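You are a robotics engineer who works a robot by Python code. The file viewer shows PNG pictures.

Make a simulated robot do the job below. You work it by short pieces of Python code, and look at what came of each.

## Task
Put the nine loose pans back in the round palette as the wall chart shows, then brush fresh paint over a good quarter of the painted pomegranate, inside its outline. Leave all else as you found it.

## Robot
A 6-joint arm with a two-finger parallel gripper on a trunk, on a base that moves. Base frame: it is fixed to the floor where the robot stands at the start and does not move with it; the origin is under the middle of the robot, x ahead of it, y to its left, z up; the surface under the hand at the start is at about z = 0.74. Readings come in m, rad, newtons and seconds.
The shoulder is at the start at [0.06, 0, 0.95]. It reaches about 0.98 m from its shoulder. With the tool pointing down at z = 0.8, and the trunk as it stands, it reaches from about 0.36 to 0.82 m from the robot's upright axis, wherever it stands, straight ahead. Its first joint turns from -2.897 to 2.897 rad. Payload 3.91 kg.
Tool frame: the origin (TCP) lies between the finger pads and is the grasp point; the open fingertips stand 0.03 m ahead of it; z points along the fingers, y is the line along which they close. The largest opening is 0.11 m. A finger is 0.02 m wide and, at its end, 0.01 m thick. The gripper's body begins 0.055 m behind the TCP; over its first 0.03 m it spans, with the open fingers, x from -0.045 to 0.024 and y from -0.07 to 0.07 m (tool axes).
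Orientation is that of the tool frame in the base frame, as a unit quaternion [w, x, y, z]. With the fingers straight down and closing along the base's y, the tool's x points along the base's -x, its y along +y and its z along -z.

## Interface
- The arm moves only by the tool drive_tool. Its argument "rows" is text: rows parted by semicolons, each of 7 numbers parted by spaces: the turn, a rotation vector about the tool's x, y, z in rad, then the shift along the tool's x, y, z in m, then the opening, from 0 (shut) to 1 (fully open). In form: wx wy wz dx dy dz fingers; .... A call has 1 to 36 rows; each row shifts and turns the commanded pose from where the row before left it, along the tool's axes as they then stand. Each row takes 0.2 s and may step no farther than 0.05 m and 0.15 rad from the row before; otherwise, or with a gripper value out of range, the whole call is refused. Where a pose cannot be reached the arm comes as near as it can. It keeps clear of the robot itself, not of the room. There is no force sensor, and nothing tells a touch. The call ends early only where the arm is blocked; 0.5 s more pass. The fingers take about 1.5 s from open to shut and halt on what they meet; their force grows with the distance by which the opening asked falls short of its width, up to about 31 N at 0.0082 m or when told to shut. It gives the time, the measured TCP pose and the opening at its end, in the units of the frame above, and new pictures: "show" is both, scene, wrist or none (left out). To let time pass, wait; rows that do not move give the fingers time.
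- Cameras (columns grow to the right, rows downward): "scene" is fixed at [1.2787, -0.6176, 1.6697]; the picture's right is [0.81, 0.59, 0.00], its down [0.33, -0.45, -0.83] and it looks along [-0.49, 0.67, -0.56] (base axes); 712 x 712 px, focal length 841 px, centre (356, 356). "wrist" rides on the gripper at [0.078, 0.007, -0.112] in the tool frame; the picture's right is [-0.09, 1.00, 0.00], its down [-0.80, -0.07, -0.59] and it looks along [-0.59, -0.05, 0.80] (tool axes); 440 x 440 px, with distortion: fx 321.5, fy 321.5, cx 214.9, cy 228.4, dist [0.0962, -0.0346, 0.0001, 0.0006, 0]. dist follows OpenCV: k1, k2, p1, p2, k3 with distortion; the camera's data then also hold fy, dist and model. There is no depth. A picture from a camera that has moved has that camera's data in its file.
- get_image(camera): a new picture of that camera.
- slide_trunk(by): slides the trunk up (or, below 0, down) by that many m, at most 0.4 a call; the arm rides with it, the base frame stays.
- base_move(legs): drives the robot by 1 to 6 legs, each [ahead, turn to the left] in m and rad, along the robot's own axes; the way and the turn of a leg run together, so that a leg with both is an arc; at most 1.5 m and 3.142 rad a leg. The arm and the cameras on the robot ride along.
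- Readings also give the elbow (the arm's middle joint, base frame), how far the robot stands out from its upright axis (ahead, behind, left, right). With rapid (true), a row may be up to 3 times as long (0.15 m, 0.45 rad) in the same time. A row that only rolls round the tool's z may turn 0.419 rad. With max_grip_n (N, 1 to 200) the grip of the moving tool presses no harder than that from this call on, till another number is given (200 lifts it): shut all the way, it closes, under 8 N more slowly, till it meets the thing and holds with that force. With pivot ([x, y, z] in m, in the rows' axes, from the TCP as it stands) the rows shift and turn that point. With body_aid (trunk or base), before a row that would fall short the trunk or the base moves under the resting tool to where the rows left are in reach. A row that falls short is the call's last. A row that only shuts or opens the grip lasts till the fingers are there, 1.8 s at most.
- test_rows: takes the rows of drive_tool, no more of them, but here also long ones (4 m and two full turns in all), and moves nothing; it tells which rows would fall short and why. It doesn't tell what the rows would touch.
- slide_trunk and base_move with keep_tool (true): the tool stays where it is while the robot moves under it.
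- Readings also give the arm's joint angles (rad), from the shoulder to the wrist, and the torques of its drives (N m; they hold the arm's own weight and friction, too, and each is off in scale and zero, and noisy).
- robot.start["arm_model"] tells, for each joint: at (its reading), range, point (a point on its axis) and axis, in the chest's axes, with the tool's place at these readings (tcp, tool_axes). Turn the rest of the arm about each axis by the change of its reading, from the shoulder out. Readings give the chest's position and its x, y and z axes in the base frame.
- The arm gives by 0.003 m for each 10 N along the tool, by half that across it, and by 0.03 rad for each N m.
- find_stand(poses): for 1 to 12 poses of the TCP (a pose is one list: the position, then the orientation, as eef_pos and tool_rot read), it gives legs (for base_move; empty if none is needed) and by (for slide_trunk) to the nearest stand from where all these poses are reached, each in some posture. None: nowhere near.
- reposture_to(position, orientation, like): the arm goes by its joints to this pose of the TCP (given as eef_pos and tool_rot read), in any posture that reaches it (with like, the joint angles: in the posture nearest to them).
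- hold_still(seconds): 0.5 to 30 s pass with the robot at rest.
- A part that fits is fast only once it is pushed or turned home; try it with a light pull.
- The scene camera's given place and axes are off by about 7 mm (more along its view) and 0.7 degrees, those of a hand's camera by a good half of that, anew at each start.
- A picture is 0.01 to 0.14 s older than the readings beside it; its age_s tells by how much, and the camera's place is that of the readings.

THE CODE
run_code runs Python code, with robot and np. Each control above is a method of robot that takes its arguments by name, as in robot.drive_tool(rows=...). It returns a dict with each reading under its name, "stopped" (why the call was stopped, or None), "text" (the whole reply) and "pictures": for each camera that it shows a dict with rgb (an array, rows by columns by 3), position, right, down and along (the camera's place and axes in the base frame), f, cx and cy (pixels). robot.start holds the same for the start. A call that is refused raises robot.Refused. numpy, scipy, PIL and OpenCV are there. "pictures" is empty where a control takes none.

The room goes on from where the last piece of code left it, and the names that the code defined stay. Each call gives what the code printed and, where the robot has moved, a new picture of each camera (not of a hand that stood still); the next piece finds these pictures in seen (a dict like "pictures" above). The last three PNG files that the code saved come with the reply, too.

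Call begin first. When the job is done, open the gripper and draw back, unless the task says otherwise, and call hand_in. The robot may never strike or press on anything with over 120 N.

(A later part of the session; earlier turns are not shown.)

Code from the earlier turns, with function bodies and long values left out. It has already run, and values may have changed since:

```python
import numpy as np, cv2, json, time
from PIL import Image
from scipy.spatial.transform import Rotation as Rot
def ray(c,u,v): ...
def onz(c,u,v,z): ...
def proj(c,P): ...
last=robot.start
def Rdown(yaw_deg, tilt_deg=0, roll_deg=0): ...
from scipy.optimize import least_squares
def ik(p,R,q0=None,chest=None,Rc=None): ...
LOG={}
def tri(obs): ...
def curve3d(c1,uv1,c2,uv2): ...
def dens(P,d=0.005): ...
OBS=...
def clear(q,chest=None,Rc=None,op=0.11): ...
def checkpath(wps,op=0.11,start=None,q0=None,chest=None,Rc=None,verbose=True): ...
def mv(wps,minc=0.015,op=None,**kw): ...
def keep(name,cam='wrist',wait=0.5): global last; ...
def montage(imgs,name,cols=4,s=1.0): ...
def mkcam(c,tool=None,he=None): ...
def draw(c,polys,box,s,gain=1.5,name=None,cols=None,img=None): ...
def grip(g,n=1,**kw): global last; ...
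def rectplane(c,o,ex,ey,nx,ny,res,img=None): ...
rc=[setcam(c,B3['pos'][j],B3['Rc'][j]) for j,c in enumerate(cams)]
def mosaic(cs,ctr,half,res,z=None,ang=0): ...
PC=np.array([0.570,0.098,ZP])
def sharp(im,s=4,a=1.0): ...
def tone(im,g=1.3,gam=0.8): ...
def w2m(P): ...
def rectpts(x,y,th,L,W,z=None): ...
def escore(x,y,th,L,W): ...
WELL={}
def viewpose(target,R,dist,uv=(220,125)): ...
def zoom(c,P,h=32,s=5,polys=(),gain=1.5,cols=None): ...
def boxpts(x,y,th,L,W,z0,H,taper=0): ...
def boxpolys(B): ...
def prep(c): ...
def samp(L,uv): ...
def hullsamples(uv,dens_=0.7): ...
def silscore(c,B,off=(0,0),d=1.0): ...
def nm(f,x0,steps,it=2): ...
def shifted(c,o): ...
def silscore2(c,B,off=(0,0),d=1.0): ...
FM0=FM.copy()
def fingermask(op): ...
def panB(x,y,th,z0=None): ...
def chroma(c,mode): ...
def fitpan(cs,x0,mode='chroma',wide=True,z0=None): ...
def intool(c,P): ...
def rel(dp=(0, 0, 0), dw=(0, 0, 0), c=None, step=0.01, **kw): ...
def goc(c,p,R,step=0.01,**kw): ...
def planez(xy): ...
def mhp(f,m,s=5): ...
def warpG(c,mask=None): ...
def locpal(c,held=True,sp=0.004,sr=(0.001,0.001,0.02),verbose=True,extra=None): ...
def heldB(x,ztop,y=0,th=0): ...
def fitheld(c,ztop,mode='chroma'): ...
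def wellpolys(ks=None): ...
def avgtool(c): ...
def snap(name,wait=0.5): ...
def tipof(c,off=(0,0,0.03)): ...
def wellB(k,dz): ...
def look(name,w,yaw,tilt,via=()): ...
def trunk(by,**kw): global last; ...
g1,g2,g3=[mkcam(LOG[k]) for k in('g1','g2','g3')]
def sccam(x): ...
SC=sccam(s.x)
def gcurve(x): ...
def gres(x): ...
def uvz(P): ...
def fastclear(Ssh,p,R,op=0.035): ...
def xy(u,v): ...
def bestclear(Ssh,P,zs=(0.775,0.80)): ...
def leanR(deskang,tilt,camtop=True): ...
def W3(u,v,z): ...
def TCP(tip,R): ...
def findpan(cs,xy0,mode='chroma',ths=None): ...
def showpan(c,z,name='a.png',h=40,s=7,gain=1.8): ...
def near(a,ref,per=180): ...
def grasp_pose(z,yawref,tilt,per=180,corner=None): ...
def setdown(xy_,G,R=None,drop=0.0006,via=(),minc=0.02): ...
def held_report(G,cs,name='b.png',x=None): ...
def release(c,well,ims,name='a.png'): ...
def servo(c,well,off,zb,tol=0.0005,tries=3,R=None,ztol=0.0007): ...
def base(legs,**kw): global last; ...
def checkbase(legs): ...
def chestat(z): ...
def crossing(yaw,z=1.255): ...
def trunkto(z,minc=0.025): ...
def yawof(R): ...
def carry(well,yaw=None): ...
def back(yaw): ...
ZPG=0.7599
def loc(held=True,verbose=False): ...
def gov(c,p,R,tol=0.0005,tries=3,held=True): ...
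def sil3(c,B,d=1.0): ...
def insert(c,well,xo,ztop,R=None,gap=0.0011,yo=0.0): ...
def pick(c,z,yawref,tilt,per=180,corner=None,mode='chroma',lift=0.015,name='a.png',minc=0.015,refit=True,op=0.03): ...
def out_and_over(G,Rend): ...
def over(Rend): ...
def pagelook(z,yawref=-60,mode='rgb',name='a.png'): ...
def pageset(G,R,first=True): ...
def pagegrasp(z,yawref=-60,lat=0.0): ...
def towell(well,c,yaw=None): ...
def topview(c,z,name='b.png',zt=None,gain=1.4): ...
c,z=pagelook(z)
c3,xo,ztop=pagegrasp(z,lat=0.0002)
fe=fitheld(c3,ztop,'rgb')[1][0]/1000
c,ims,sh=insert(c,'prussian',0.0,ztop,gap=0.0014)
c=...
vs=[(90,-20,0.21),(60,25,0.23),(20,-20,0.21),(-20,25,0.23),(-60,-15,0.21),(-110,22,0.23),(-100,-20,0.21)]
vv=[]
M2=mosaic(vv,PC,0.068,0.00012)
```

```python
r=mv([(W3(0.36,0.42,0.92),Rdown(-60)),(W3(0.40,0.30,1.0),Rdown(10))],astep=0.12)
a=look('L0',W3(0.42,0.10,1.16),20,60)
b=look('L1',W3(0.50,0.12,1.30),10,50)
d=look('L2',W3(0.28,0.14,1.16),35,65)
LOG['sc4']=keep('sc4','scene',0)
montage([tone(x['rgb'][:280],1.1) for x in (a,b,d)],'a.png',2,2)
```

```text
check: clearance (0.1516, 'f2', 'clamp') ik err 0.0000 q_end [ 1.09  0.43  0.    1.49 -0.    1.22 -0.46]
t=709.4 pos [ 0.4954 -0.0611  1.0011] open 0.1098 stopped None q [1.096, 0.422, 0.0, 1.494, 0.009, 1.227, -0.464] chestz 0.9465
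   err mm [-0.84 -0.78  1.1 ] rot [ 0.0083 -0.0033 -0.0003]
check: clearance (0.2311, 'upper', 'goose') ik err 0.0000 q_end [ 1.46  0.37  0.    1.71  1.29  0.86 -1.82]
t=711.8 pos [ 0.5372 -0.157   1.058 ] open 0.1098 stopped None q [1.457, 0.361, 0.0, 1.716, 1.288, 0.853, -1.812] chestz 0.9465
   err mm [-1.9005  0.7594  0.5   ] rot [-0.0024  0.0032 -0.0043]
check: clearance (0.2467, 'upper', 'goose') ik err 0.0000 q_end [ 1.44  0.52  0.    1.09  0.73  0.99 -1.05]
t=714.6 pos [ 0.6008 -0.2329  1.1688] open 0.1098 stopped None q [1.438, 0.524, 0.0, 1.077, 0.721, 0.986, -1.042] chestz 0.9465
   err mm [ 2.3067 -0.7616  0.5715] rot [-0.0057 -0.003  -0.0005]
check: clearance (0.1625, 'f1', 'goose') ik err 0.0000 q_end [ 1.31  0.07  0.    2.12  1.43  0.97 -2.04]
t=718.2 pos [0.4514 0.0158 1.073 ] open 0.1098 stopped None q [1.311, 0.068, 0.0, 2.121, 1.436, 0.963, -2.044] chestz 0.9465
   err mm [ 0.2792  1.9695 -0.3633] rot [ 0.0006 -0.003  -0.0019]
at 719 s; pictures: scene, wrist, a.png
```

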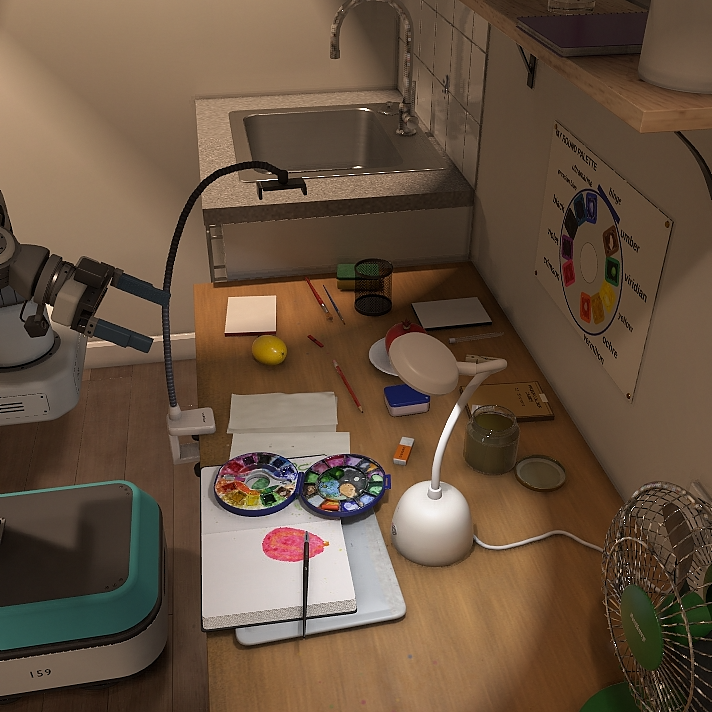

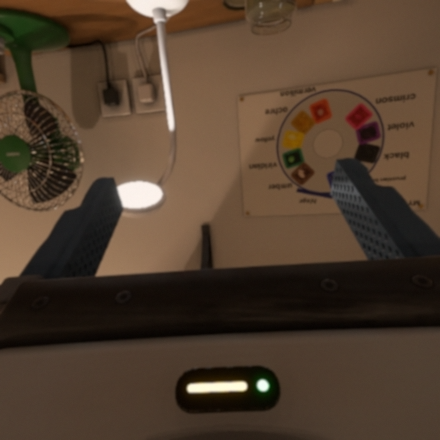

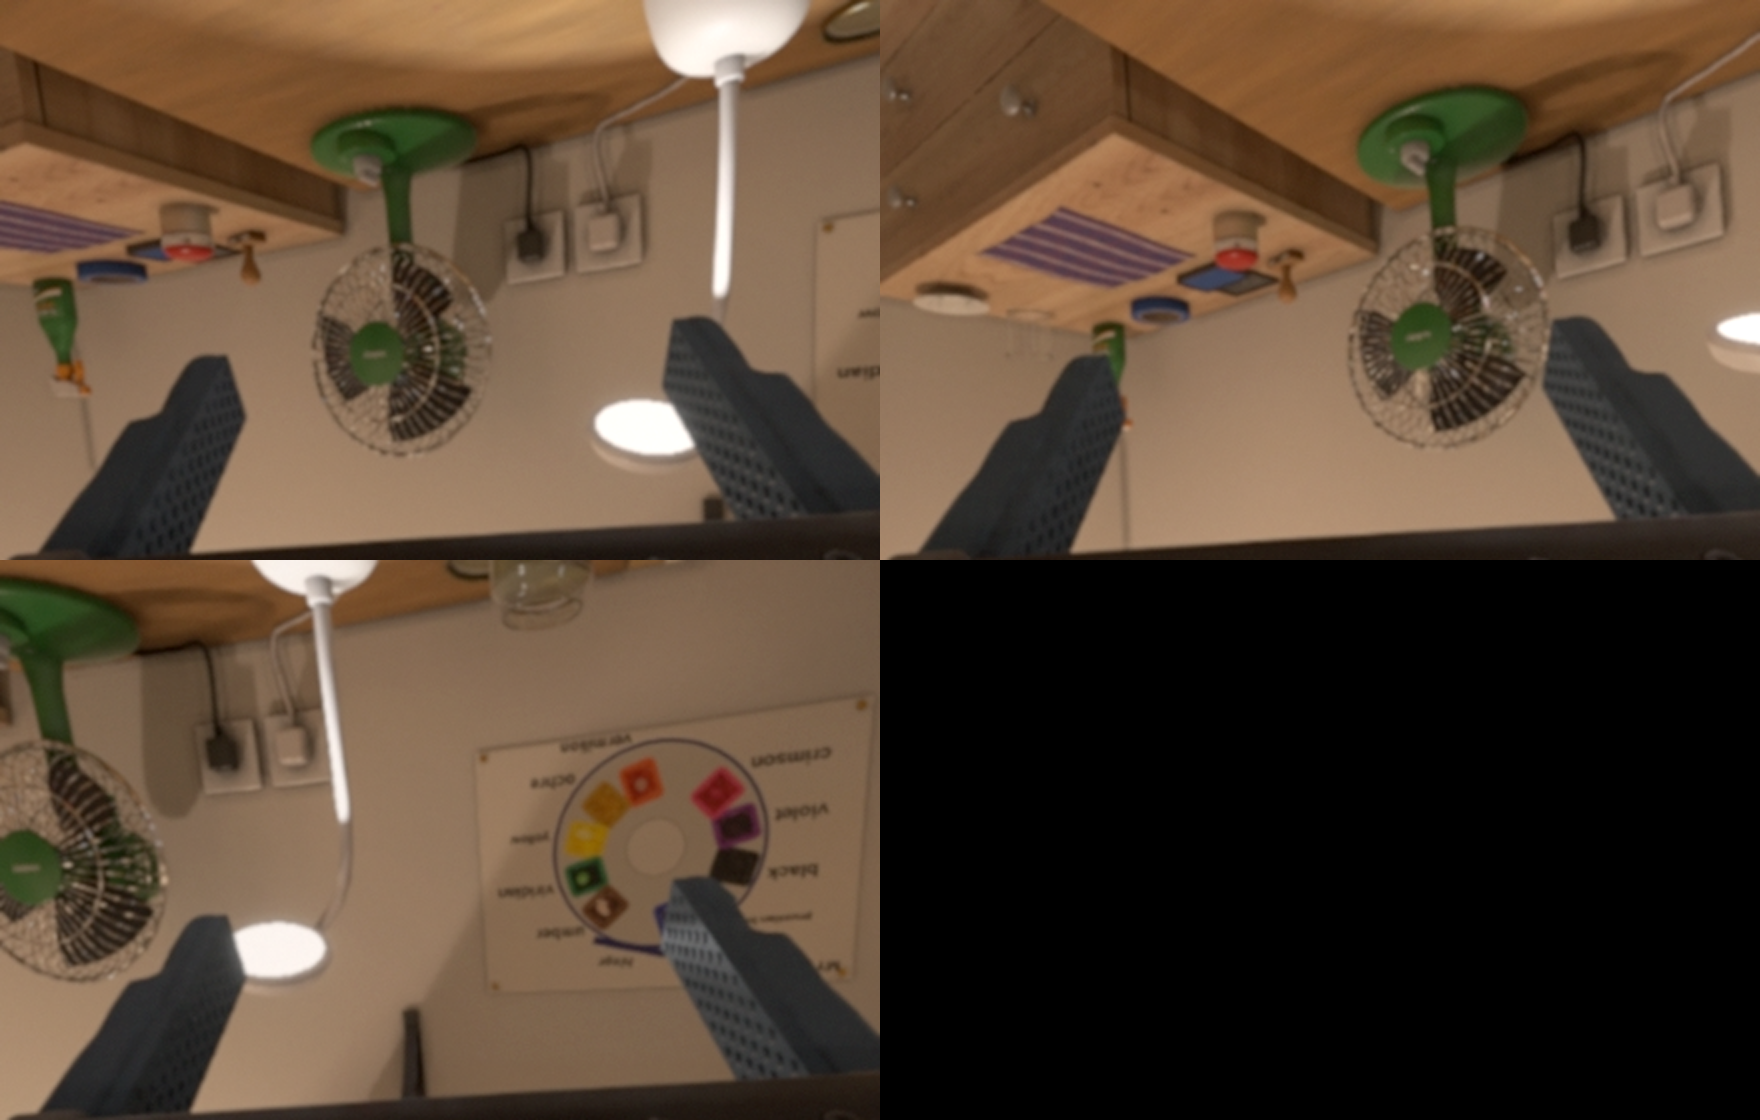

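```python
L0,L1,L2=LOG['L0'],LOG['L1'],LOG['L2']
def show(nm_,o):
    P_,e=tri(o);print(nm_,P_,uvz(P_),np.array(e).round(1).tolist());return P_
lh=show('lamp head',[(SC,424,364),(L0,324,217),(L2,138,197)])
ln=show('lamp neck foot',[(SC,435,492),(L0,365,35),(L2,160,15)])
fc=show('fan cap',[(SC,641,626),(L0,187,177),(L1,270.5,168),(L2,13,154)])
fg=show('fan guard',[(L0,201,174),(L1,284,168),(L2,25,150)])
jr=show('jar rim',[(SC,492,419),(L2,271,26),(g3,84,38)])
bk=show('bracket foot',[(L0,357,250),(L2,206,226)])
print(curve3d(SC,[(436,470),(443,440),(457,410),(475,385),(500,366),(470,368)],L2,[(160,20),(166,70),(171,130),(175,160),(168,178),(155,190)]).round(3))
show('shelf corner',[(SC,640,131),(g3,142,271)])
for u,v in [(640,131),(560,75),(462,0)]:
    r_=ray(SC,u,v);print([uvz(SC['position']+r_*(zz-SC['position'][2])/r_[2]).round(3) for zz in (1.35,1.4,1.45)])
show('bracket2',[(SC,530,86),(g3,230,199),(g2,22,187)])
```

```text
lamp head [0.8488 0.1132 1.0982] [0.5341 0.6691 1.0982] [[-0.1, -2.1], [-0.7, -1.7], [-0.2, 0.4]]
lamp neck foot [0.8393 0.1834 0.8306] [0.4787 0.7131 0.8306] [[0.2, -1.1], [-0.4, -1.4], [-0.1, 0.6]]
fan cap [ 1.1866 -0.0297  1.0062] [0.8768 0.7996 1.0062] [[-0.3, -0.6], [0.6, -0.5], [-1.2, 0.1], [0.7, 0.4]]
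fan guard [ 1.1673 -0.0033  1.0046] [0.8446 0.8054 1.0046] [[-1.2, 0.7], [-1.1, -3.1], [3.5, 2.7]]
jar rim [0.8217 0.3917 0.822 ] [0.3219 0.8513 0.822 ] [[0.2, 0.0], [-0.5, -1.2], [0.7, 1.2]]
bracket foot [1.0923 0.3803 1.2252] [0.5251 1.0303 1.2252] [[-0.0, -0.2], [0.0, 0.2]]
[[0.838 0.183 0.87  0.218]
 [0.844 0.185 0.926 0.228]
 [0.859 0.191 0.981 0.198]
 [0.877 0.2   1.025 0.205]
 [0.908 0.202 1.067 0.022]
 [0.872 0.191 1.055 0.113]]
shelf corner [0.8817 0.5349 1.3304] [0.2661 0.9962 1.3304] [[-25.2, -41.0], [-16.8, -15.5]]
[array([0.483, 0.923, 1.35 ]), array([0.618, 0.846, 1.4  ]), array([0.754, 0.769, 1.45 ])]
[array([0.25, 0.92, 1.35]), array([0.422, 0.844, 1.4  ]), array([0.594, 0.767, 1.45 ])]
[array([-0.258,  0.932,  1.35 ]), array([-0.005,  0.854,  1.4  ]), array([0.247, 0.775, 1.45 ])]
bracket2 [0.6204 0.8387 1.2219] [-0.1327  1.0346  1.2219] [[0.0, -0.1], [-0.1, -0.2], [0.2, 0.3]]
at 719 s; pictures: none, as the robot has not moved
```

```python
OBS['lamphead']=(np.array([lh]),0.05)
OBS['lampneck']=(dens([(0.839,0.183,0.83),(0.844,0.185,0.926),(0.859,0.191,0.981),(0.877,0.2,1.025),(0.905,0.195,1.07),(0.885,0.16,1.10),lh],0.01),0.012)
OBS['lampbase']=(np.array([[0.839,0.183,0.765]]),0.068)
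OBS['fan']=(np.array([W3(0.885,0.84,1.0)]),0.15)
OBS['shelf']=(np.array([W3(u_,v_,1.41) for u_ in np.arange(-0.3,0.7,0.03) for v_ in (0.82,0.9,1.0)]),0.015)
OBS['jar']=(np.array([jr*[1,1,0]+[0.036*np.cos(a),0.036*np.sin(a),zz] for a in np.arange(0,6.28,0.3) for zz in (0.76,0.79,0.818)]),0.006)
r=mv([(W3(0.30,0.26,1.02),Rdown(10,20)),(W3(0.27,0.25,1.02),Rdown(-10))],astep=0.12)
legs=[[0,-np.pi/2],[0.424,0],[0,np.pi/2],[0.12,0]]
assert checkbase(legs)>0.05
r=base(legs)
```

```text
check: clearance (0.125, 'f1', 'goose') ik err 0.0000 q_end [ 1.05  0.08  0.    1.91 -0.    1.15 -0.07]
t=721.7 pos [ 0.3672 -0.0077  1.0215] open 0.1098 stopped None q [1.056, 0.082, 0.0, 1.908, 0.002, 1.159, -0.073] chestz 0.9461
   err mm [-0.632 -1.26   1.5  ] rot [ 0.0045  0.0056 -0.0017]
base check (0.1588, 'f1', 'goose') end uv [0.3295 0.1005] 46.29498984657052
t=733.8 pos [ 0.762  -0.2236  1.0223] open 0.1098 stopped None q [1.054, 0.08, 0.0, 1.909, -0.003, 1.157, -0.072] chestz 0.9467
  base [0.3139, -0.1595, 0.808] uv [0.3369 0.1021] deg 46.29498984657052 chest [0.3122, -0.1616, 0.9467]
at 734 s; pictures: scene, wrist
```

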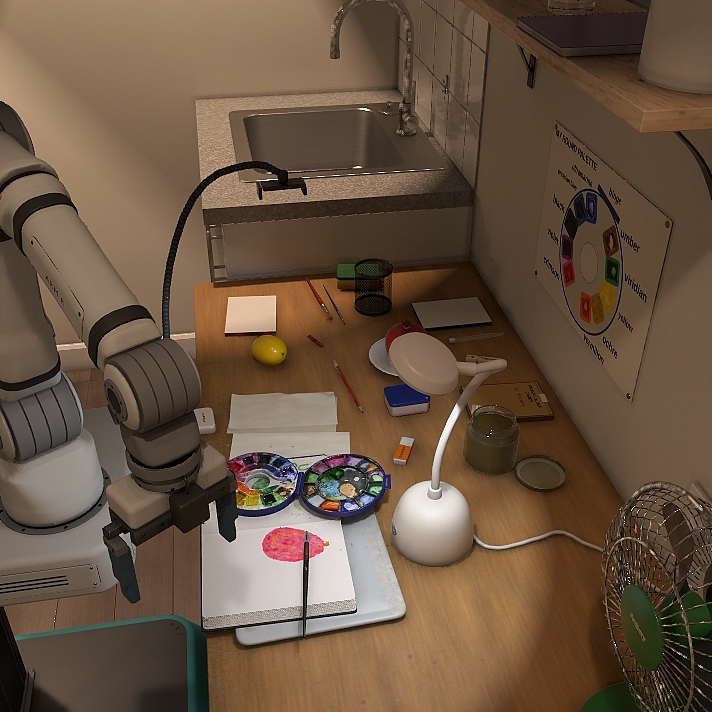

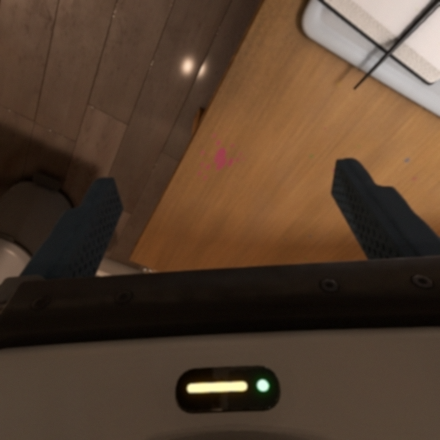

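```python
bt=onz(SC,306,531,0.763);be=onz(SC,304,638,0.763);print(bt,be,np.linalg.norm(be-bt))
bm=(bt+be)/2;POM=np.array([0.695,0.022,0.76]);bv=[]
vs=[(bm,40,-10,0.27),(bm,40,22,0.27),(bt*0.7+be*0.3,40,0,0.2),(POM,90,-15,0.2),(bt*0.6+be*0.4,130,-15,0.24),(POM,-10,-20,0.2),(bm,-50,-20,0.28),(bt*0.6+be*0.4,-110,5,0.23)]
for i,(T,y,tl_,d) in enumerate(vs):
    R=Rdown(y,tl_);p=viewpose(T,R,d,(220,120))
    tipz=min((p+R@np.array([sx*0.01,sy*0.065,0.03]))[2] for sx in(-1,1) for sy in (-1,1));assert tipz>0.79,tipz
    dd,e,q=checkpath([(p,R)])
    if dd<0.03 or e>1e-3: print('skip',i);continue
    r=mv((p,R),quiet=True,astep=0.12,minc=0.03);bv.append(snap('br%d'%i))
montage([tone(c['rgb'][:280],1.1) for c in bv],'a.png',3,1.35)
```

```text
[0.6943 0.0626 0.763 ] [ 0.8102 -0.0871  0.763 ] 0.18936783862135734
check: clearance (-0.0111, 'wrist', 'lamphead') ik err 0.0000 q_end [ 0.49  0.32  0.    1.97 -0.08  1.02 -0.34]
skip 0
check: clearance (0.1589, 'body', 'lamphead') ik err 0.0000 q_end [ 0.72  0.01  0.    2.46  0.58  0.41 -1.12]
check: clearance (0.0391, 'wrist', 'lamphead') ik err 0.0000 q_end [ 0.44  0.34  0.    2.17 -0.    0.64 -0.33]
check: clearance (0.0395, 'wrist', 'lamphead') ik err 0.0000 q_end [ 0.21  0.36  0.    2.2  -0.32  0.76 -0.72]
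check: clearance (0.0543, 'wrist', 'lamphead') ik err 0.0000 q_end [ 0.28  0.21  0.    2.26 -0.43  0.67 -1.41]
Traceback (most recent call last):
  File "code91", line 7, in <module>
    tipz=min((p+R@np.array([sx*0.01,sy*0.065,0.03]))[2] for sx in(-1,1) for sy in (-1,1));assert tipz>0.79,tipz
                                                                                                 ^^^^^^^^^
AssertionError: 0.7867183646917351
at 743 s; pictures: scene, wrist
```

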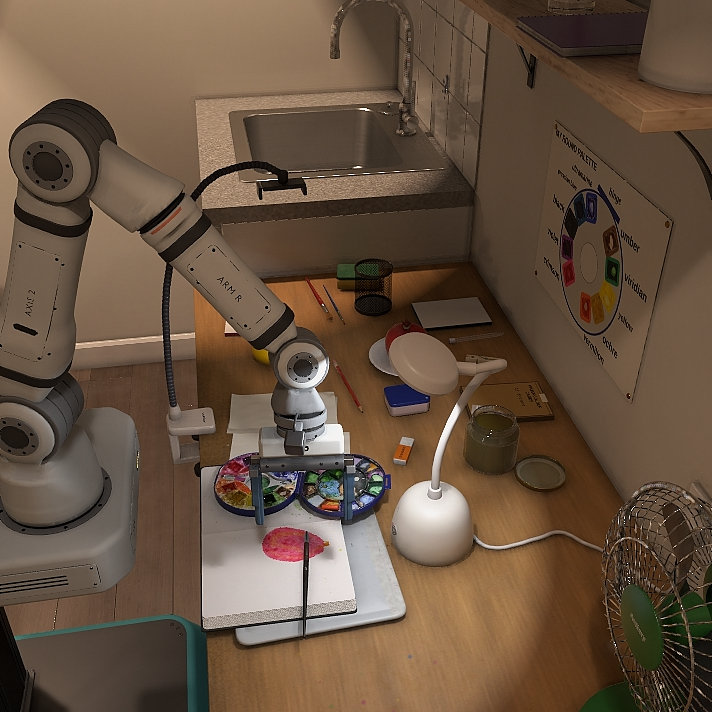

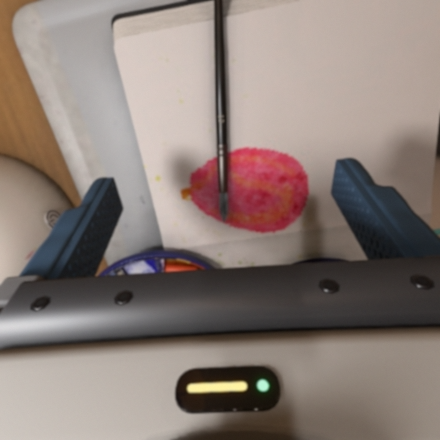

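```python
vs=[(POM,40,10,0.2),(POM,-30,-10,0.21),(bm,-50,-15,0.27),(bt*0.6+be*0.4,-100,0,0.23)]
for i,(T,y,tl_,d) in enumerate(vs):
    R=Rdown(y,tl_);p=viewpose(T,R,d,(220,120))
    tipz=min((p+R@np.array([sx*0.01,sy*0.065,0.03]))[2] for sx in(-1,1) for sy in (-1,1));assert tipz>0.79,tipz
    dd,e,q=checkpath([(p,R)])
    if dd<0.04 or e>1e-3: print('skip',i);continue
    r=mv((p,R),quiet=True,astep=0.12,minc=0.03);bv.append(snap('br%d'%(i+5)))
montage([tone(c['rgb'][:280],1.1) for c in bv],'a.png',3,1.35)
```

```text
check: clearance (0.0606, 'wrist', 'lamphead') ik err 0.0000 q_end [ 0.44  0.21  0.    2.39  0.15  0.39 -0.47]
check: clearance (0.0536, 'wrist', 'lamphead') ik err 0.0000 q_end [0.54 0.33 0.   2.18 0.18 0.76 0.65]
check: clearance (0.0519, 'wrist', 'lamphead') ik err 0.0000 q_end [0.72 0.31 0.   2.   0.26 0.99 0.8 ]
check: clearance (0.056, 'wrist', 'lamphead') ik err 0.0000 q_end [ 0.52  0.24  0.    2.2  -0.    0.7   2.02]
at 754 s; pictures: scene, wrist, a.png
```

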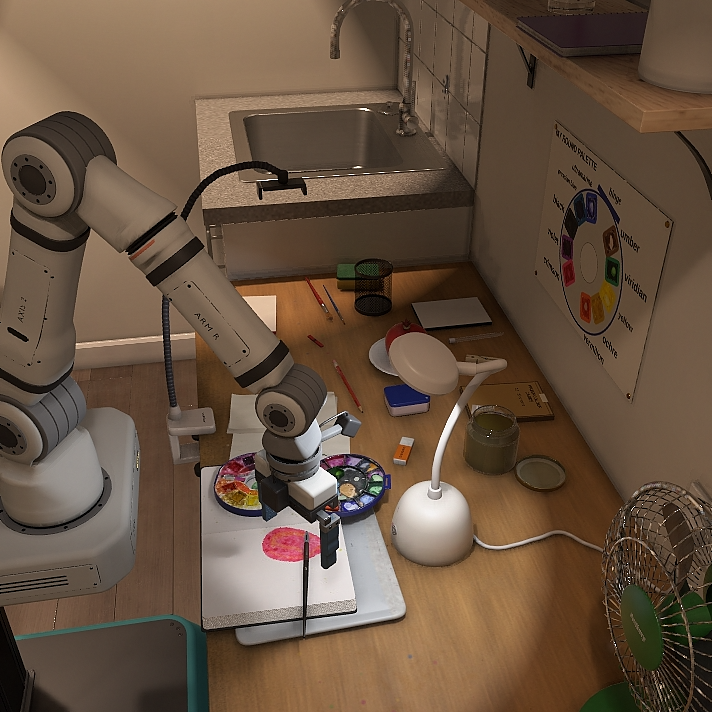

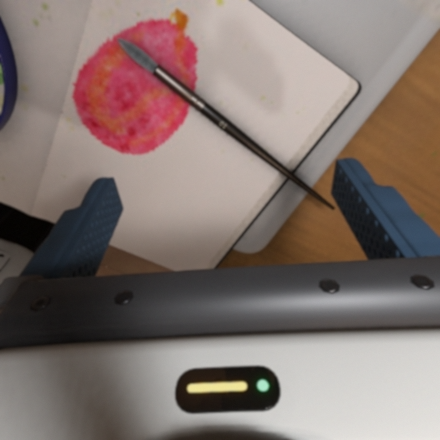

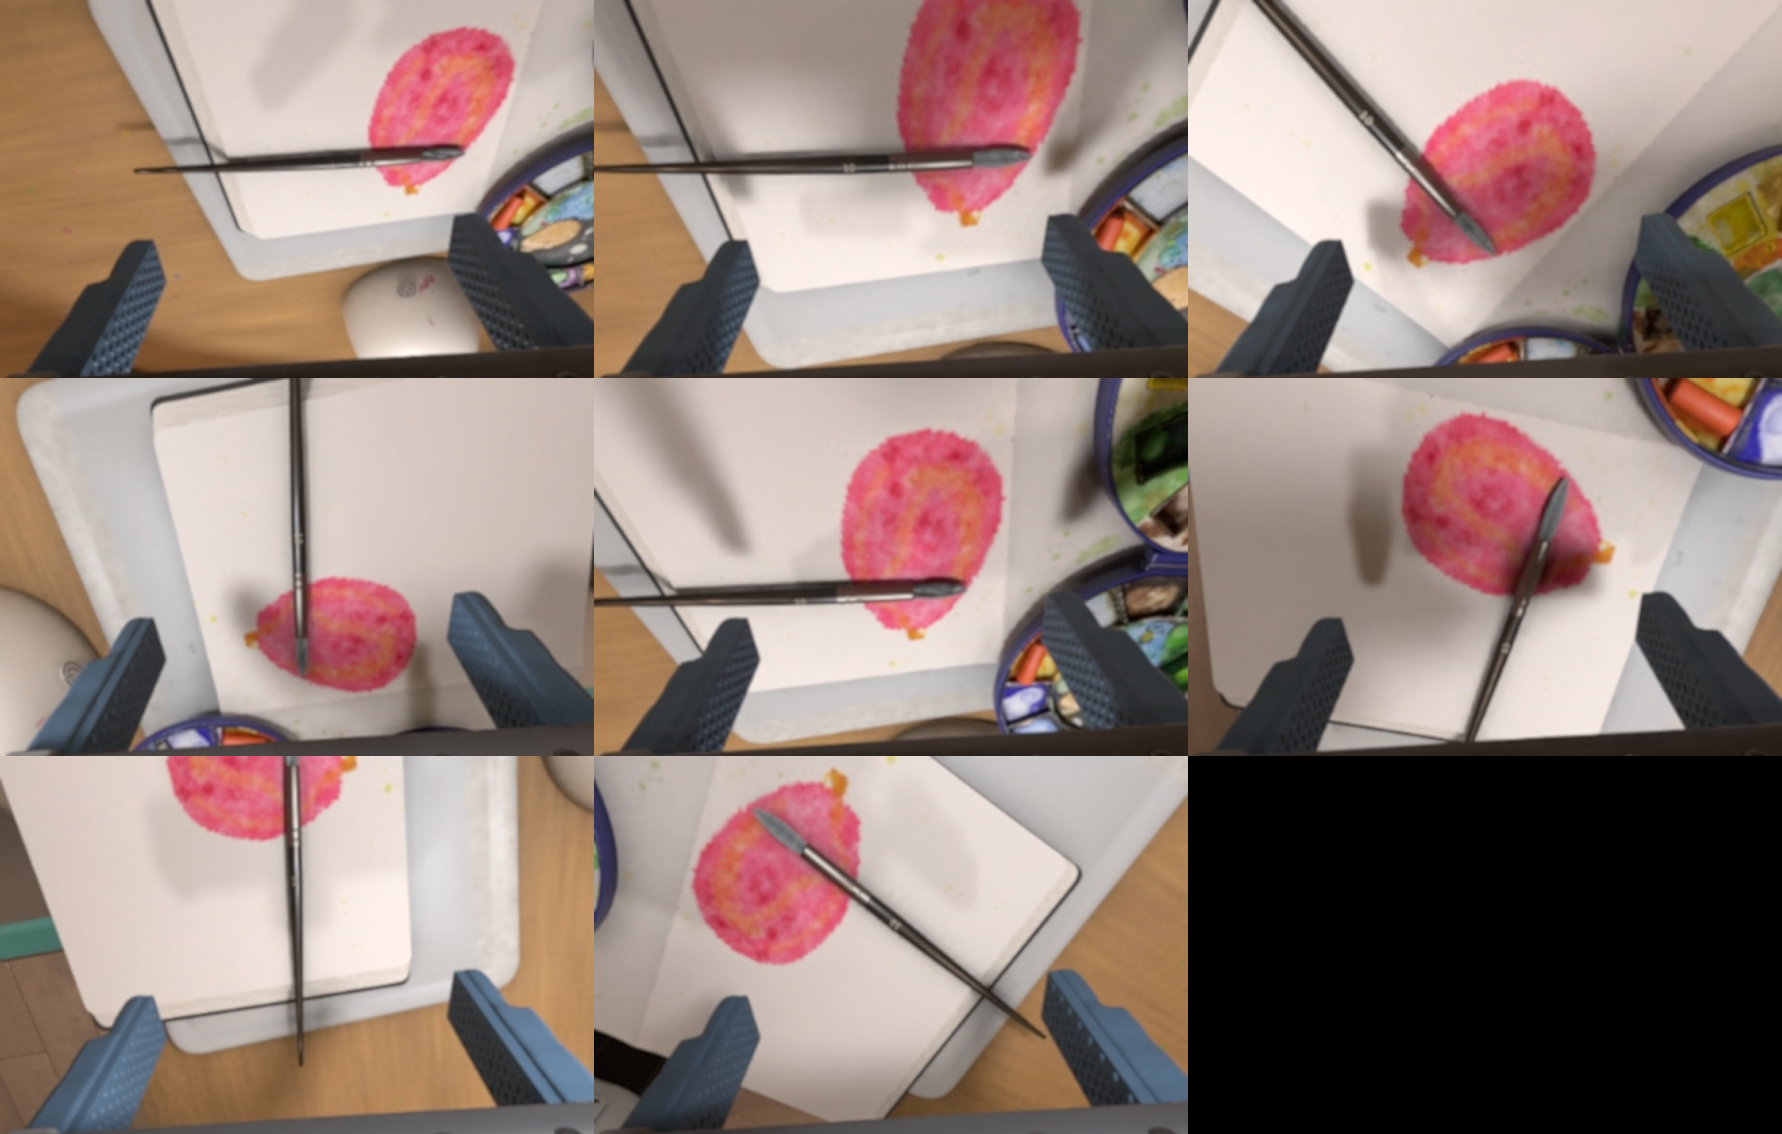

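```python
PCn=np.array([0.688,0.024,ZPG]);PR=0.0003;PN=400;g_=(np.arange(PN)-(PN-1)/2)*PR
PXY=np.stack([PCn[0]-g_[:,None]+0*g_[None],PCn[1]-g_[None]+0*g_[:,None]],2);PGP=np.c_[PXY.reshape(-1,2),np.full(PN*PN,ZPG)]
def p2px(P): P=np.atleast_2d(P);return np.stack([(PN-1)/2-(P[:,1]-PCn[1])/PR,(PN-1)/2-(P[:,0]-PCn[0])/PR],1)
def warpP(c,mask=None,raw=False):
    uv=proj(c,PGP).reshape(PN,PN,2).astype(np.float32);f=c['rgb'].astype(np.float32)
    im=cv2.remap(f,uv[...,0],uv[...,1],cv2.INTER_CUBIC)
    if not raw: im=np.clip(im,0,None)+8;im=np.stack([np.log(im[...,1]/im[...,0]),np.log(im[...,2]/im[...,0])],2)
    return im,(None if mask is None else cv2.remap(mask,uv[...,0],uv[...,1],cv2.INTER_NEAREST)>0)
def brushmask(c,a,b,rad=0.007):
    m=np.ones((440,440),np.uint8)
    for P_ in dens([a,b],0.002):
        d=(P_-c['position'])@c['along']
        if d>0.02: cv2.circle(m,tuple(int(x) for x in np.clip(np.round(proj(c,P_)[0]),-2000,2000)),int(rad*321/d)+1,0,-1)
    return m
acc=0;wt=0
for c in [rc[i] for i in (0,1,5,6,7,8,9,11,12,13,14,15,16)]:
    im,m=warpP(c,FM0*brushmask(c,bt,be));w=(m*(0.2/np.linalg.norm(c['position']-PCn))**2)[...,None];acc=acc+im*w;wt=wt+w
PREF=(acc/(wt+1e-6)).astype(np.float32);PVAL=wt[...,0]>0.3
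PREG=np.linalg.norm(PXY-PCn[:2],axis=2)<0.05
def locpom(c,mask,verbose=True,region=None):
    p0,R0=avgtool(c);x=np.zeros(6);tip=R0.T@(PCn-p0);reg=PREG if region is None else region
    def cam(x):
        R=Rot.from_rotvec(x[3:]).as_matrix()@R0;return mkcam(c,(p0+x[:3]+R0@tip-R@tip,R))
    Wp=1/np.array([0.002,0.002,0.001,0.001,0.001,0.003])
    for it in range(15):
        im,m=warpP(cam(x),mask);m=m&PVAL&reg;Rf=mhp(PREF,m,12);A=mhp(im,m,12);gain=(A*Rf).sum()/(Rf*Rf).sum();e=(A-gain*Rf)[m].ravel();Jc=[]
        for k in range(6):
            d=np.zeros(6);d[k]=3e-4 if k<3 else 3e-3
            Jc.append(((mhp(warpP(cam(x+d))[0],m,12)-mhp(warpP(cam(x-d))[0],m,12))[m].ravel())/(2*d[k]))
        Jc=np.array(Jc).T;s=max(1.48*np.median(np.abs(e)),0.02);w=1/(1+(e/(4*s))**2)/s**2/100
        dx=-np.linalg.solve((Jc*w[:,None]).T@Jc+np.diag(Wp**2),(Jc*w[:,None]).T@e+Wp**2*x);x=x+dx*1.3
        if np.abs(dx[:3]).max()<2e-5: break
    o=cam(x);o['dx']=x;o['ncc']=(A*Rf).sum()/np.sqrt((A*A).sum()*(Rf*Rf).sum())
    if verbose: print('  pom loc',np.round(x*1000,2),'ncc %.2f'%o['ncc'])
    return o
bl=[locpom(c,FM0*brushmask(c,bt,be)) for c in bv]
ax=(be-bt)/np.linalg.norm(be-bt);ay=np.cross([0,0,1],ax)
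ims=[]
for c in bl:
    im,gx,gy=rectplane(c,(bt+be)/2*[1,1,0]+[0,0,0.7635],ax,-ay,1680,150,0.000125);im=tone(im,1.2).copy();cv2.line(im,(0,75),(1680,75),(0,255,0),1)
    for s_ in range(0,200,10): cv2.line(im,(int(839.5+(s_/1000-np.linalg.norm(be-bt)/2)/0.000125),0),(int(839.5+(s_/1000-np.linalg.norm(be-bt)/2)/0.000125),12),(0,0,255),1)
    ims.append(im)
montage(ims,'a.png',1)
```

```text
pom loc [ 1.11 -0.01 -1.27  0.69 -4.15  0.08] ncc 0.98
  pom loc [ 1.05 -0.53 -1.69  0.19 -3.13  1.51] ncc 0.96
  pom loc [ 1.16  0.77 -1.65 -0.81 -1.8   0.07] ncc 0.98
  pom loc [ 1.57 -0.83 -1.56 -1.95 -2.6   1.78] ncc 0.98
  pom loc [ 0.93  0.39 -1.83  1.27 -3.35  1.83] ncc 0.98
  pom loc [ 1.11 -0.37 -0.81 -0.07 -0.68  0.08] ncc 0.97
  pom loc [ 1.12  0.54  0.56 -0.2   0.25 -0.13] ncc 0.98
  pom loc [ 1.56 -0.98 -1.6  -3.19  0.56  2.1 ] ncc 0.98
at 754 s; pictures: a.png
```

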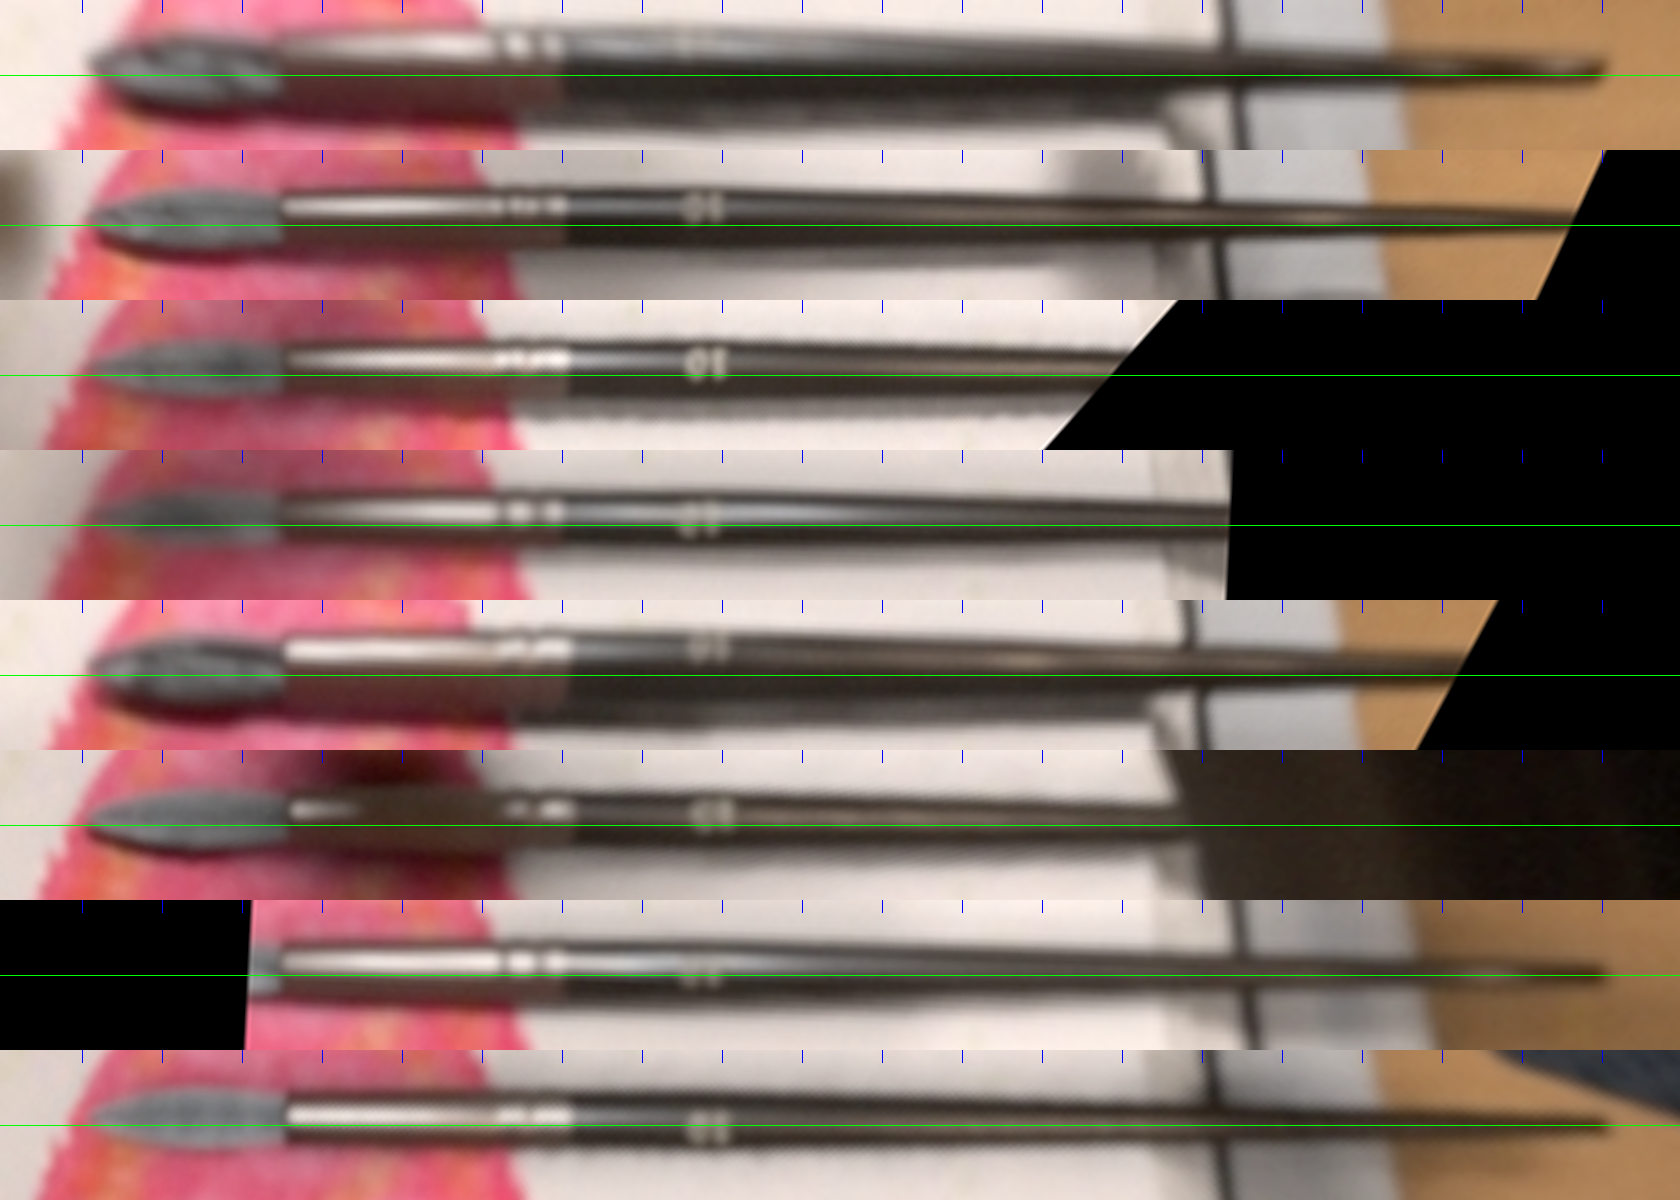

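```python
BT0=bt*[1,1,0]+[0,0,0.7635]+0.0005*ax+0.001*ay;BE0=bt*[1,1,0]+[0,0,0.7625]+0.191*ax+0.0004*ay
r=mv([(W3(0.42,0.46,0.88),Rdown(-40)),(W3(0.30,0.52,0.90),Rdown(46))],astep=0.12,minc=0.03)
jv=[];J=jr*[1,1,0]+[0,0,0.81]
for i,(y,tl_,d) in enumerate([(46,35,0.26),(30,5,0.23),(-20,10,0.24)]):
    R=Rdown(y,tl_);p=viewpose(J,R,d,(220,120));print(uvz(p))
    via=[(W3(0.28,0.62,0.92),R)] if i==0 else []
    dd,e,q=checkpath(via+[(p,R)])
    if dd<0.03 or e>1e-3: print('skip',i);continue
    r=mv(via+[(p,R)],quiet=True,astep=0.12,minc=0.03);jv.append(snap('j%d'%i))
montage([tone(c['rgb'][:280],1.4) for c in jv],'a.png',2,2)
```

```text
check: clearance (0.0603, 'wrist', 'lamphead') ik err 0.0000 q_end [-0.11  0.09  0.    2.27 -0.    0.78  0.11]
t=758.8 pos [0.5751 0.1677 0.8991] open 0.1098 stopped None q [-0.11, 0.093, 0.0, 2.271, -0.007, 0.778, 0.113] chestz 0.946
   err mm [-1.22   0.068 -0.9  ] rot [-0.0029 -0.0034  0.0009]
[0.3212 0.7805 0.9151]
check: clearance (0.0733, 'body', 'lampneck') ik err 0.0000 q_end [-0.04  0.42  0.    1.86 -0.09  0.25  0.12]
[0.3227 0.8543 0.9089]
check: clearance (0.0561, 'f2', 'jar') ik err 0.0000 q_end [-0.03  0.81  0.    1.09 -0.03  1.16  0.32]
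[0.3124 0.8473 0.9176]
check: clearance (0.0581, 'f2', 'jar') ik err 0.0000 q_end [-0.09  0.8   0.    1.09 -0.18  1.2   1.3 ]
at 767 s; pictures: scene, wrist, a.png
```

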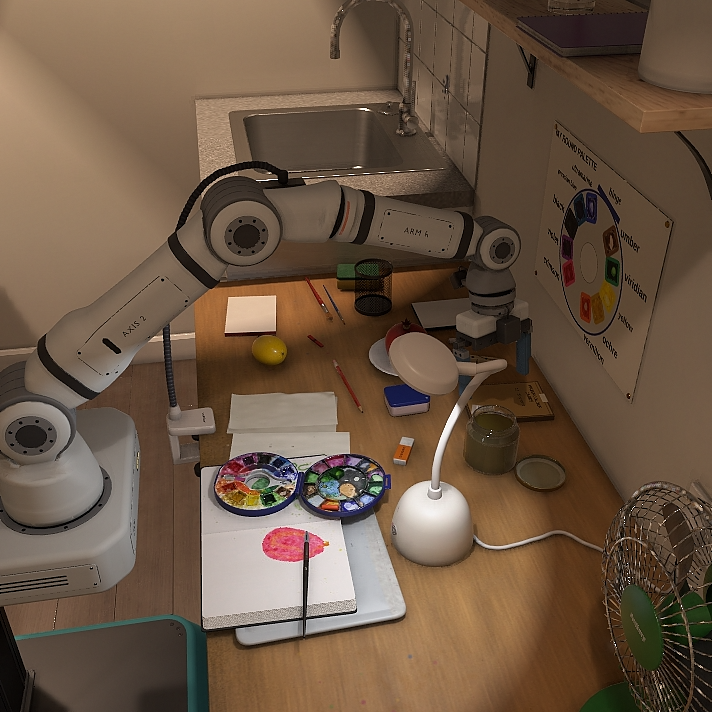

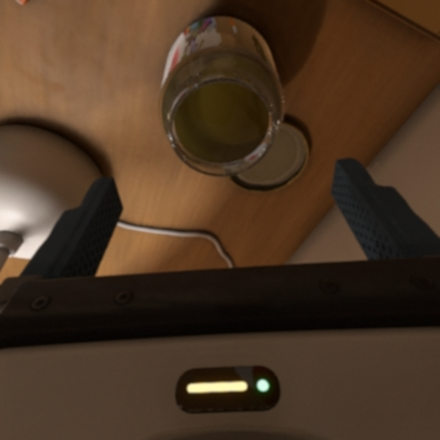

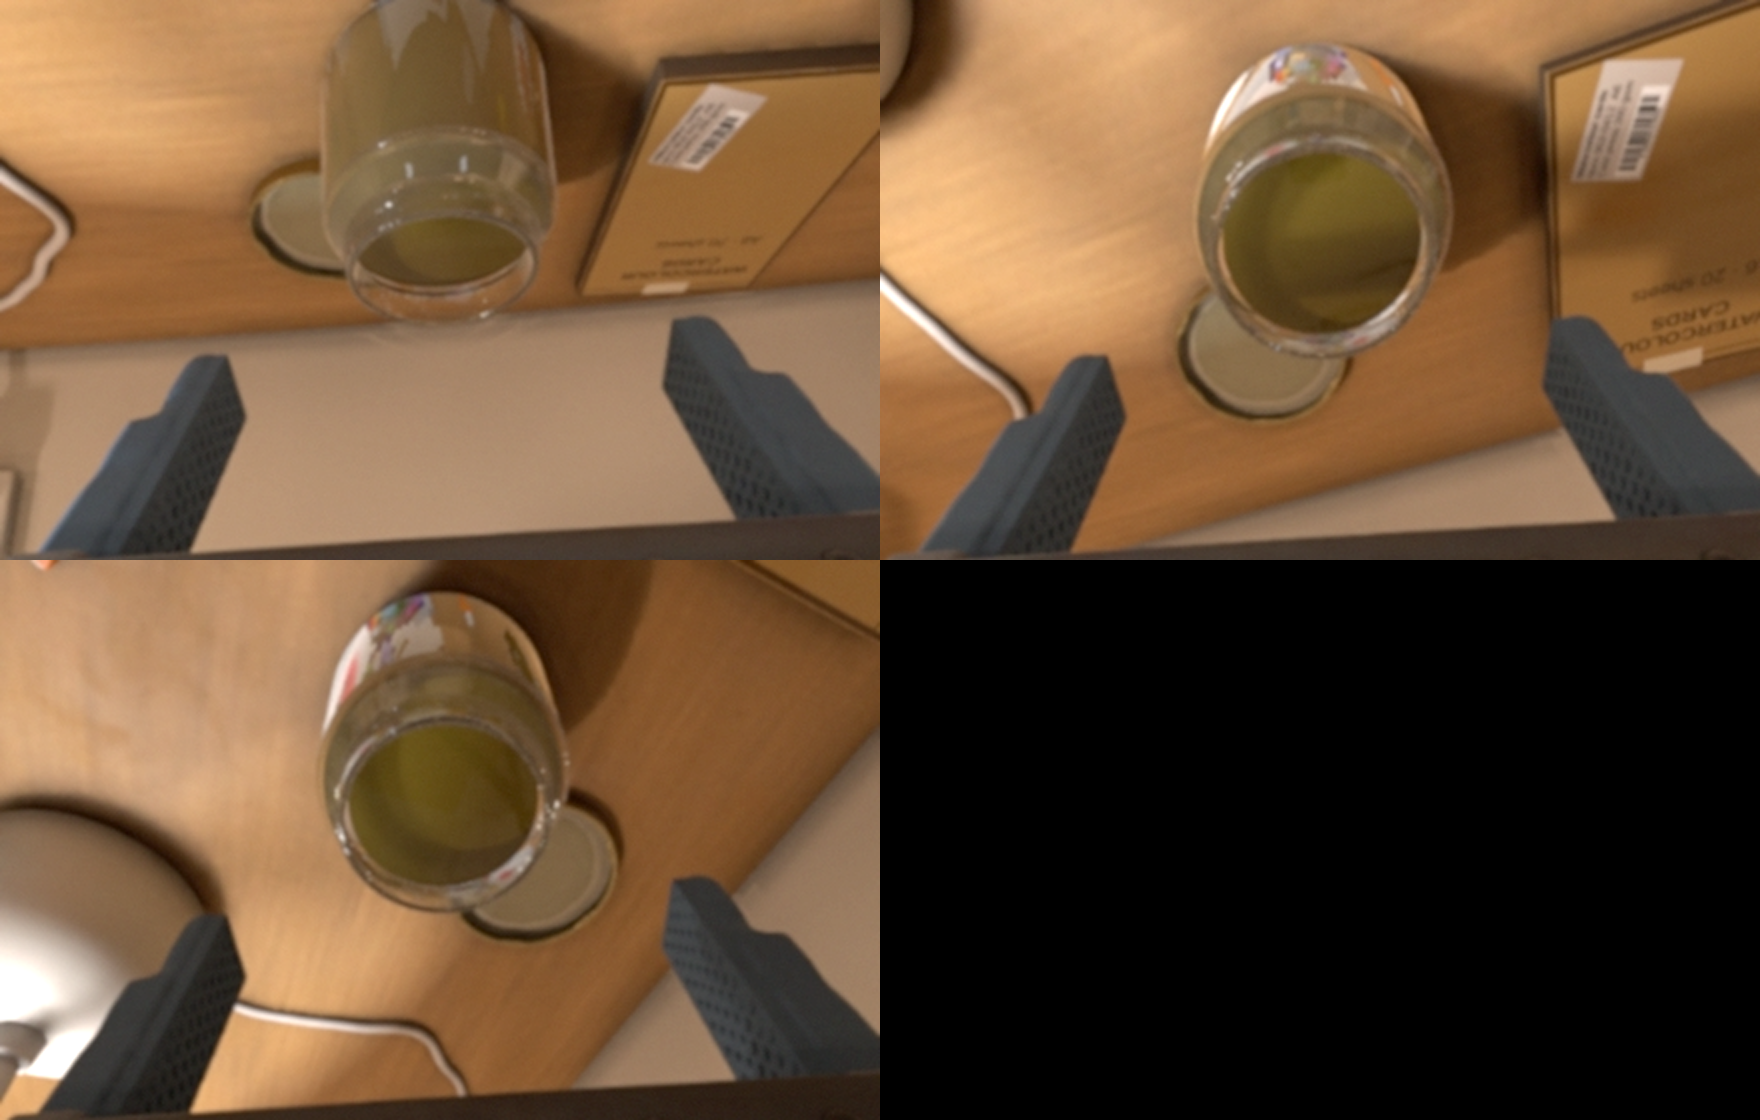

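```python
rimp=[(jv[0],[(173,135),(270.5,127.5),(222.5,161.5),(222.5,106)]),(jv[1],[(166,122.5),(278.5,120),(221,178.5),(221,69)]),(jv[2],[(167,125),(278,126),(222.5,175.5),(222.5,76)])]
def rres(x): return [np.linalg.norm(onz(c,u,v,x[2])[:2]-x[:2])-x[3] for c,uv in rimp for u,v in uv]
s=least_squares(rres,[0.822,0.392,0.822,0.033]);JR=s.x;print(JR,np.round(s.fun*1000,1))
circ=lambda r_,zz:np.array([[JR[0]+r_*np.cos(a),JR[1]+r_*np.sin(a),zz] for a in np.linspace(0,2*np.pi,60)])
for (u,v) in ((222.5,143),(220,64)):
    print([(zz,round(float(np.linalg.norm(onz(jv[0],u,v,zz)[:2]-JR[:2])),4)) for zz in (0.79,0.795,0.8,0.805)])
montage([draw(c,[circ(JR[3],JR[2]),circ(0.0365,0.797)],(130,0,320,200),4,1.5,cols=[(0,255,0),(255,0,255)]) for c in jv[:2]],'a.png',2)
TIP=np.array([0.072,0,0.0272])
def brushpose(tip,yaw,tilt): R=Rdown(yaw,tilt);return np.array(tip)-R@TIP,R
CR=np.r_[WELL['crimson'][:2],0.768];JD=np.r_[JR[:2],0.78]
for sv_,cz in ((0.10,0.95),(0.10,0.75),(0.0,0.75),(-0.06,0.75),(-0.06,0.85)):
    ch=np.r_[xy(0.337,sv_),cz];print('stand v',sv_,'z',cz)
    for nm_,T,tl_ in (('jar',JD,62),('crim',CR,58),('pom',POM,55)):
        o=[]
        for yw in (-45,-20,0,20,70,90,110,136):
            p,R=brushpose(T,yw,tl_);q,e=ik(p,R,[0,0.3,0,1.8,0.3*np.sign(yw-46),1.0,-np.radians(yw-46)],ch)
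            if e<1e-3: o.append((yw,int(clear(q,ch,None,0.01)[0]*1000),round(float(q[3]),2),round(float(q[5]),2)))
        print('  ',nm_,o)
```

```text
[0.8229 0.3934 0.8249 0.0359] [ 0.6  0.3 -0.9 -1.1 -0.4  0.  -0.3  0.2  0.8  0.9  0.2 -0.3]
[(0.79, 0.0612), (0.795, 0.0535), (0.8, 0.0457), (0.805, 0.038)]
[(0.79, 0.033), (0.795, 0.0381), (0.8, 0.0431), (0.805, 0.0482)]
stand v 0.1 z 0.95
   jar [(-45, 10, 0.93, 1.57), (-20, 10, 1.35, 1.16), (0, 10, 1.6, 0.87), (20, 10, 1.77, 0.63), (70, 10, 1.8, 0.59), (90, -20, 1.65, 0.8), (110, -33, 1.42, 1.08), (136, -33, 1.01, 1.5)]
   crim [(-45, 22, 2.45, 1.18), (136, 123, 2.54, 1.11)]
   pom [(-45, 109, 2.43, 0.99), (90, 111, 2.43, 0.99), (110, 119, 2.28, 1.12), (136, 113, 2.1, 1.3)]
stand v 0.1 z 0.75
   jar [(-45, 10, 0.7, 1.78), (-20, 10, 1.2, 1.3), (0, 10, 1.46, 0.93), (20, 10, 1.63, 0.55), (70, 10, 1.66, 0.45), (90, -25, 1.51, 0.83), (110, -35, 1.27, 1.21), (136, -36, 0.8, 1.69)]
   crim [(-45, 24, 2.28, 1.63), (-20, -10, 2.43, 1.43), (0, 25, 2.55, 1.23), (110, 126, 2.52, 1.29), (136, 123, 2.37, 1.53)]
   pom [(-45, 109, 2.27, 1.22), (-20, 123, 2.42, 0.87), (0, 113, 2.51, 0.51), (20, 108, 2.55, 0.06), (70, 107, 2.39, 0.96), (90, 111, 2.26, 1.23), (110, 119, 2.13, 1.45), (136, 113, 1.96, 1.69)]
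stand v 0.0 z 0.75
   jar [(-20, 10, 0.34, 1.45), (0, 10, 0.96, 0.98), (20, 10, 1.2, 0.57), (70, 10, 1.24, 0.48), (90, -28, 1.03, 0.88), (110, -37, 0.59, 1.32)]
   crim [(-45, 25, 2.05, 1.58), (-20, -11, 2.23, 1.31), (0, 24, 2.37, 1.05), (20, 74, 2.48, 0.71), (70, 118, 2.53, 0.47), (90, 132, 2.44, 0.86), (110, 126, 2.31, 1.16), (136, 123, 2.12, 1.47)]
   pom [(-45, 109, 1.99, 1.25), (-20, 123, 2.17, 0.89), (0, 113, 2.28, 0.55), (20, 108, 2.33, 0.16), (70, 107, 2.2, 0.81), (90, 111, 2.06, 1.12), (110, 119, 1.9, 1.38), (136, 113, 1.7, 1.68)]
stand v -0.06 z 0.75
   jar [(20, 10, 0.84, 0.64), (70, 10, 0.89, 0.55), (90, -31, 0.51, 1.0)]
   crim [(-45, 26, 1.88, 1.57), (-20, -11, 2.08, 1.27), (0, 24, 2.23, 0.99), (20, 73, 2.35, 0.65), (70, 118, 2.39, 0.45), (90, 132, 2.3, 0.82), (110, 126, 2.16, 1.13), (136, 123, 1.95, 1.47)]
   pom [(-45, 109, 1.8, 1.28), (-20, 123, 2.0, 0.9), (0, 113, 2.11, 0.56), (20, 108, 2.18, 0.19), (70, 107, 2.06, 0.76), (90, 111, 1.91, 1.07), (110, 119, 1.74, 1.36), (136, 113, 1.51, 1.7)]
stand v -0.06 z 0.85
   jar [(0, 10, 0.63, 0.97), (20, 10, 0.99, 0.54), (70, 10, 1.04, 0.45), (90, -28, 0.75, 0.87)]
   crim [(-45, 24, 1.98, 1.42), (-20, -8, 2.19, 1.15), (0, 21, 2.35, 0.93), (20, 63, 2.48, 0.7), (70, 118, 2.53, 0.58), (90, 132, 2.42, 0.81), (110, 126, 2.27, 1.04), (136, 123, 2.06, 1.32)]
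   pom [(-45, 109, 1.9, 1.16), (-20, 123, 2.1, 0.84), (0, 113, 2.23, 0.58), (20, 108, 2.29, -0.38), (70, 107, 2.16, 0.72), (90, 111, 2.02, 0.98), (110, 119, 1.85, 1.24), (136, 113, 1.61, 1.54)]
at 767 s; pictures: a.png
```

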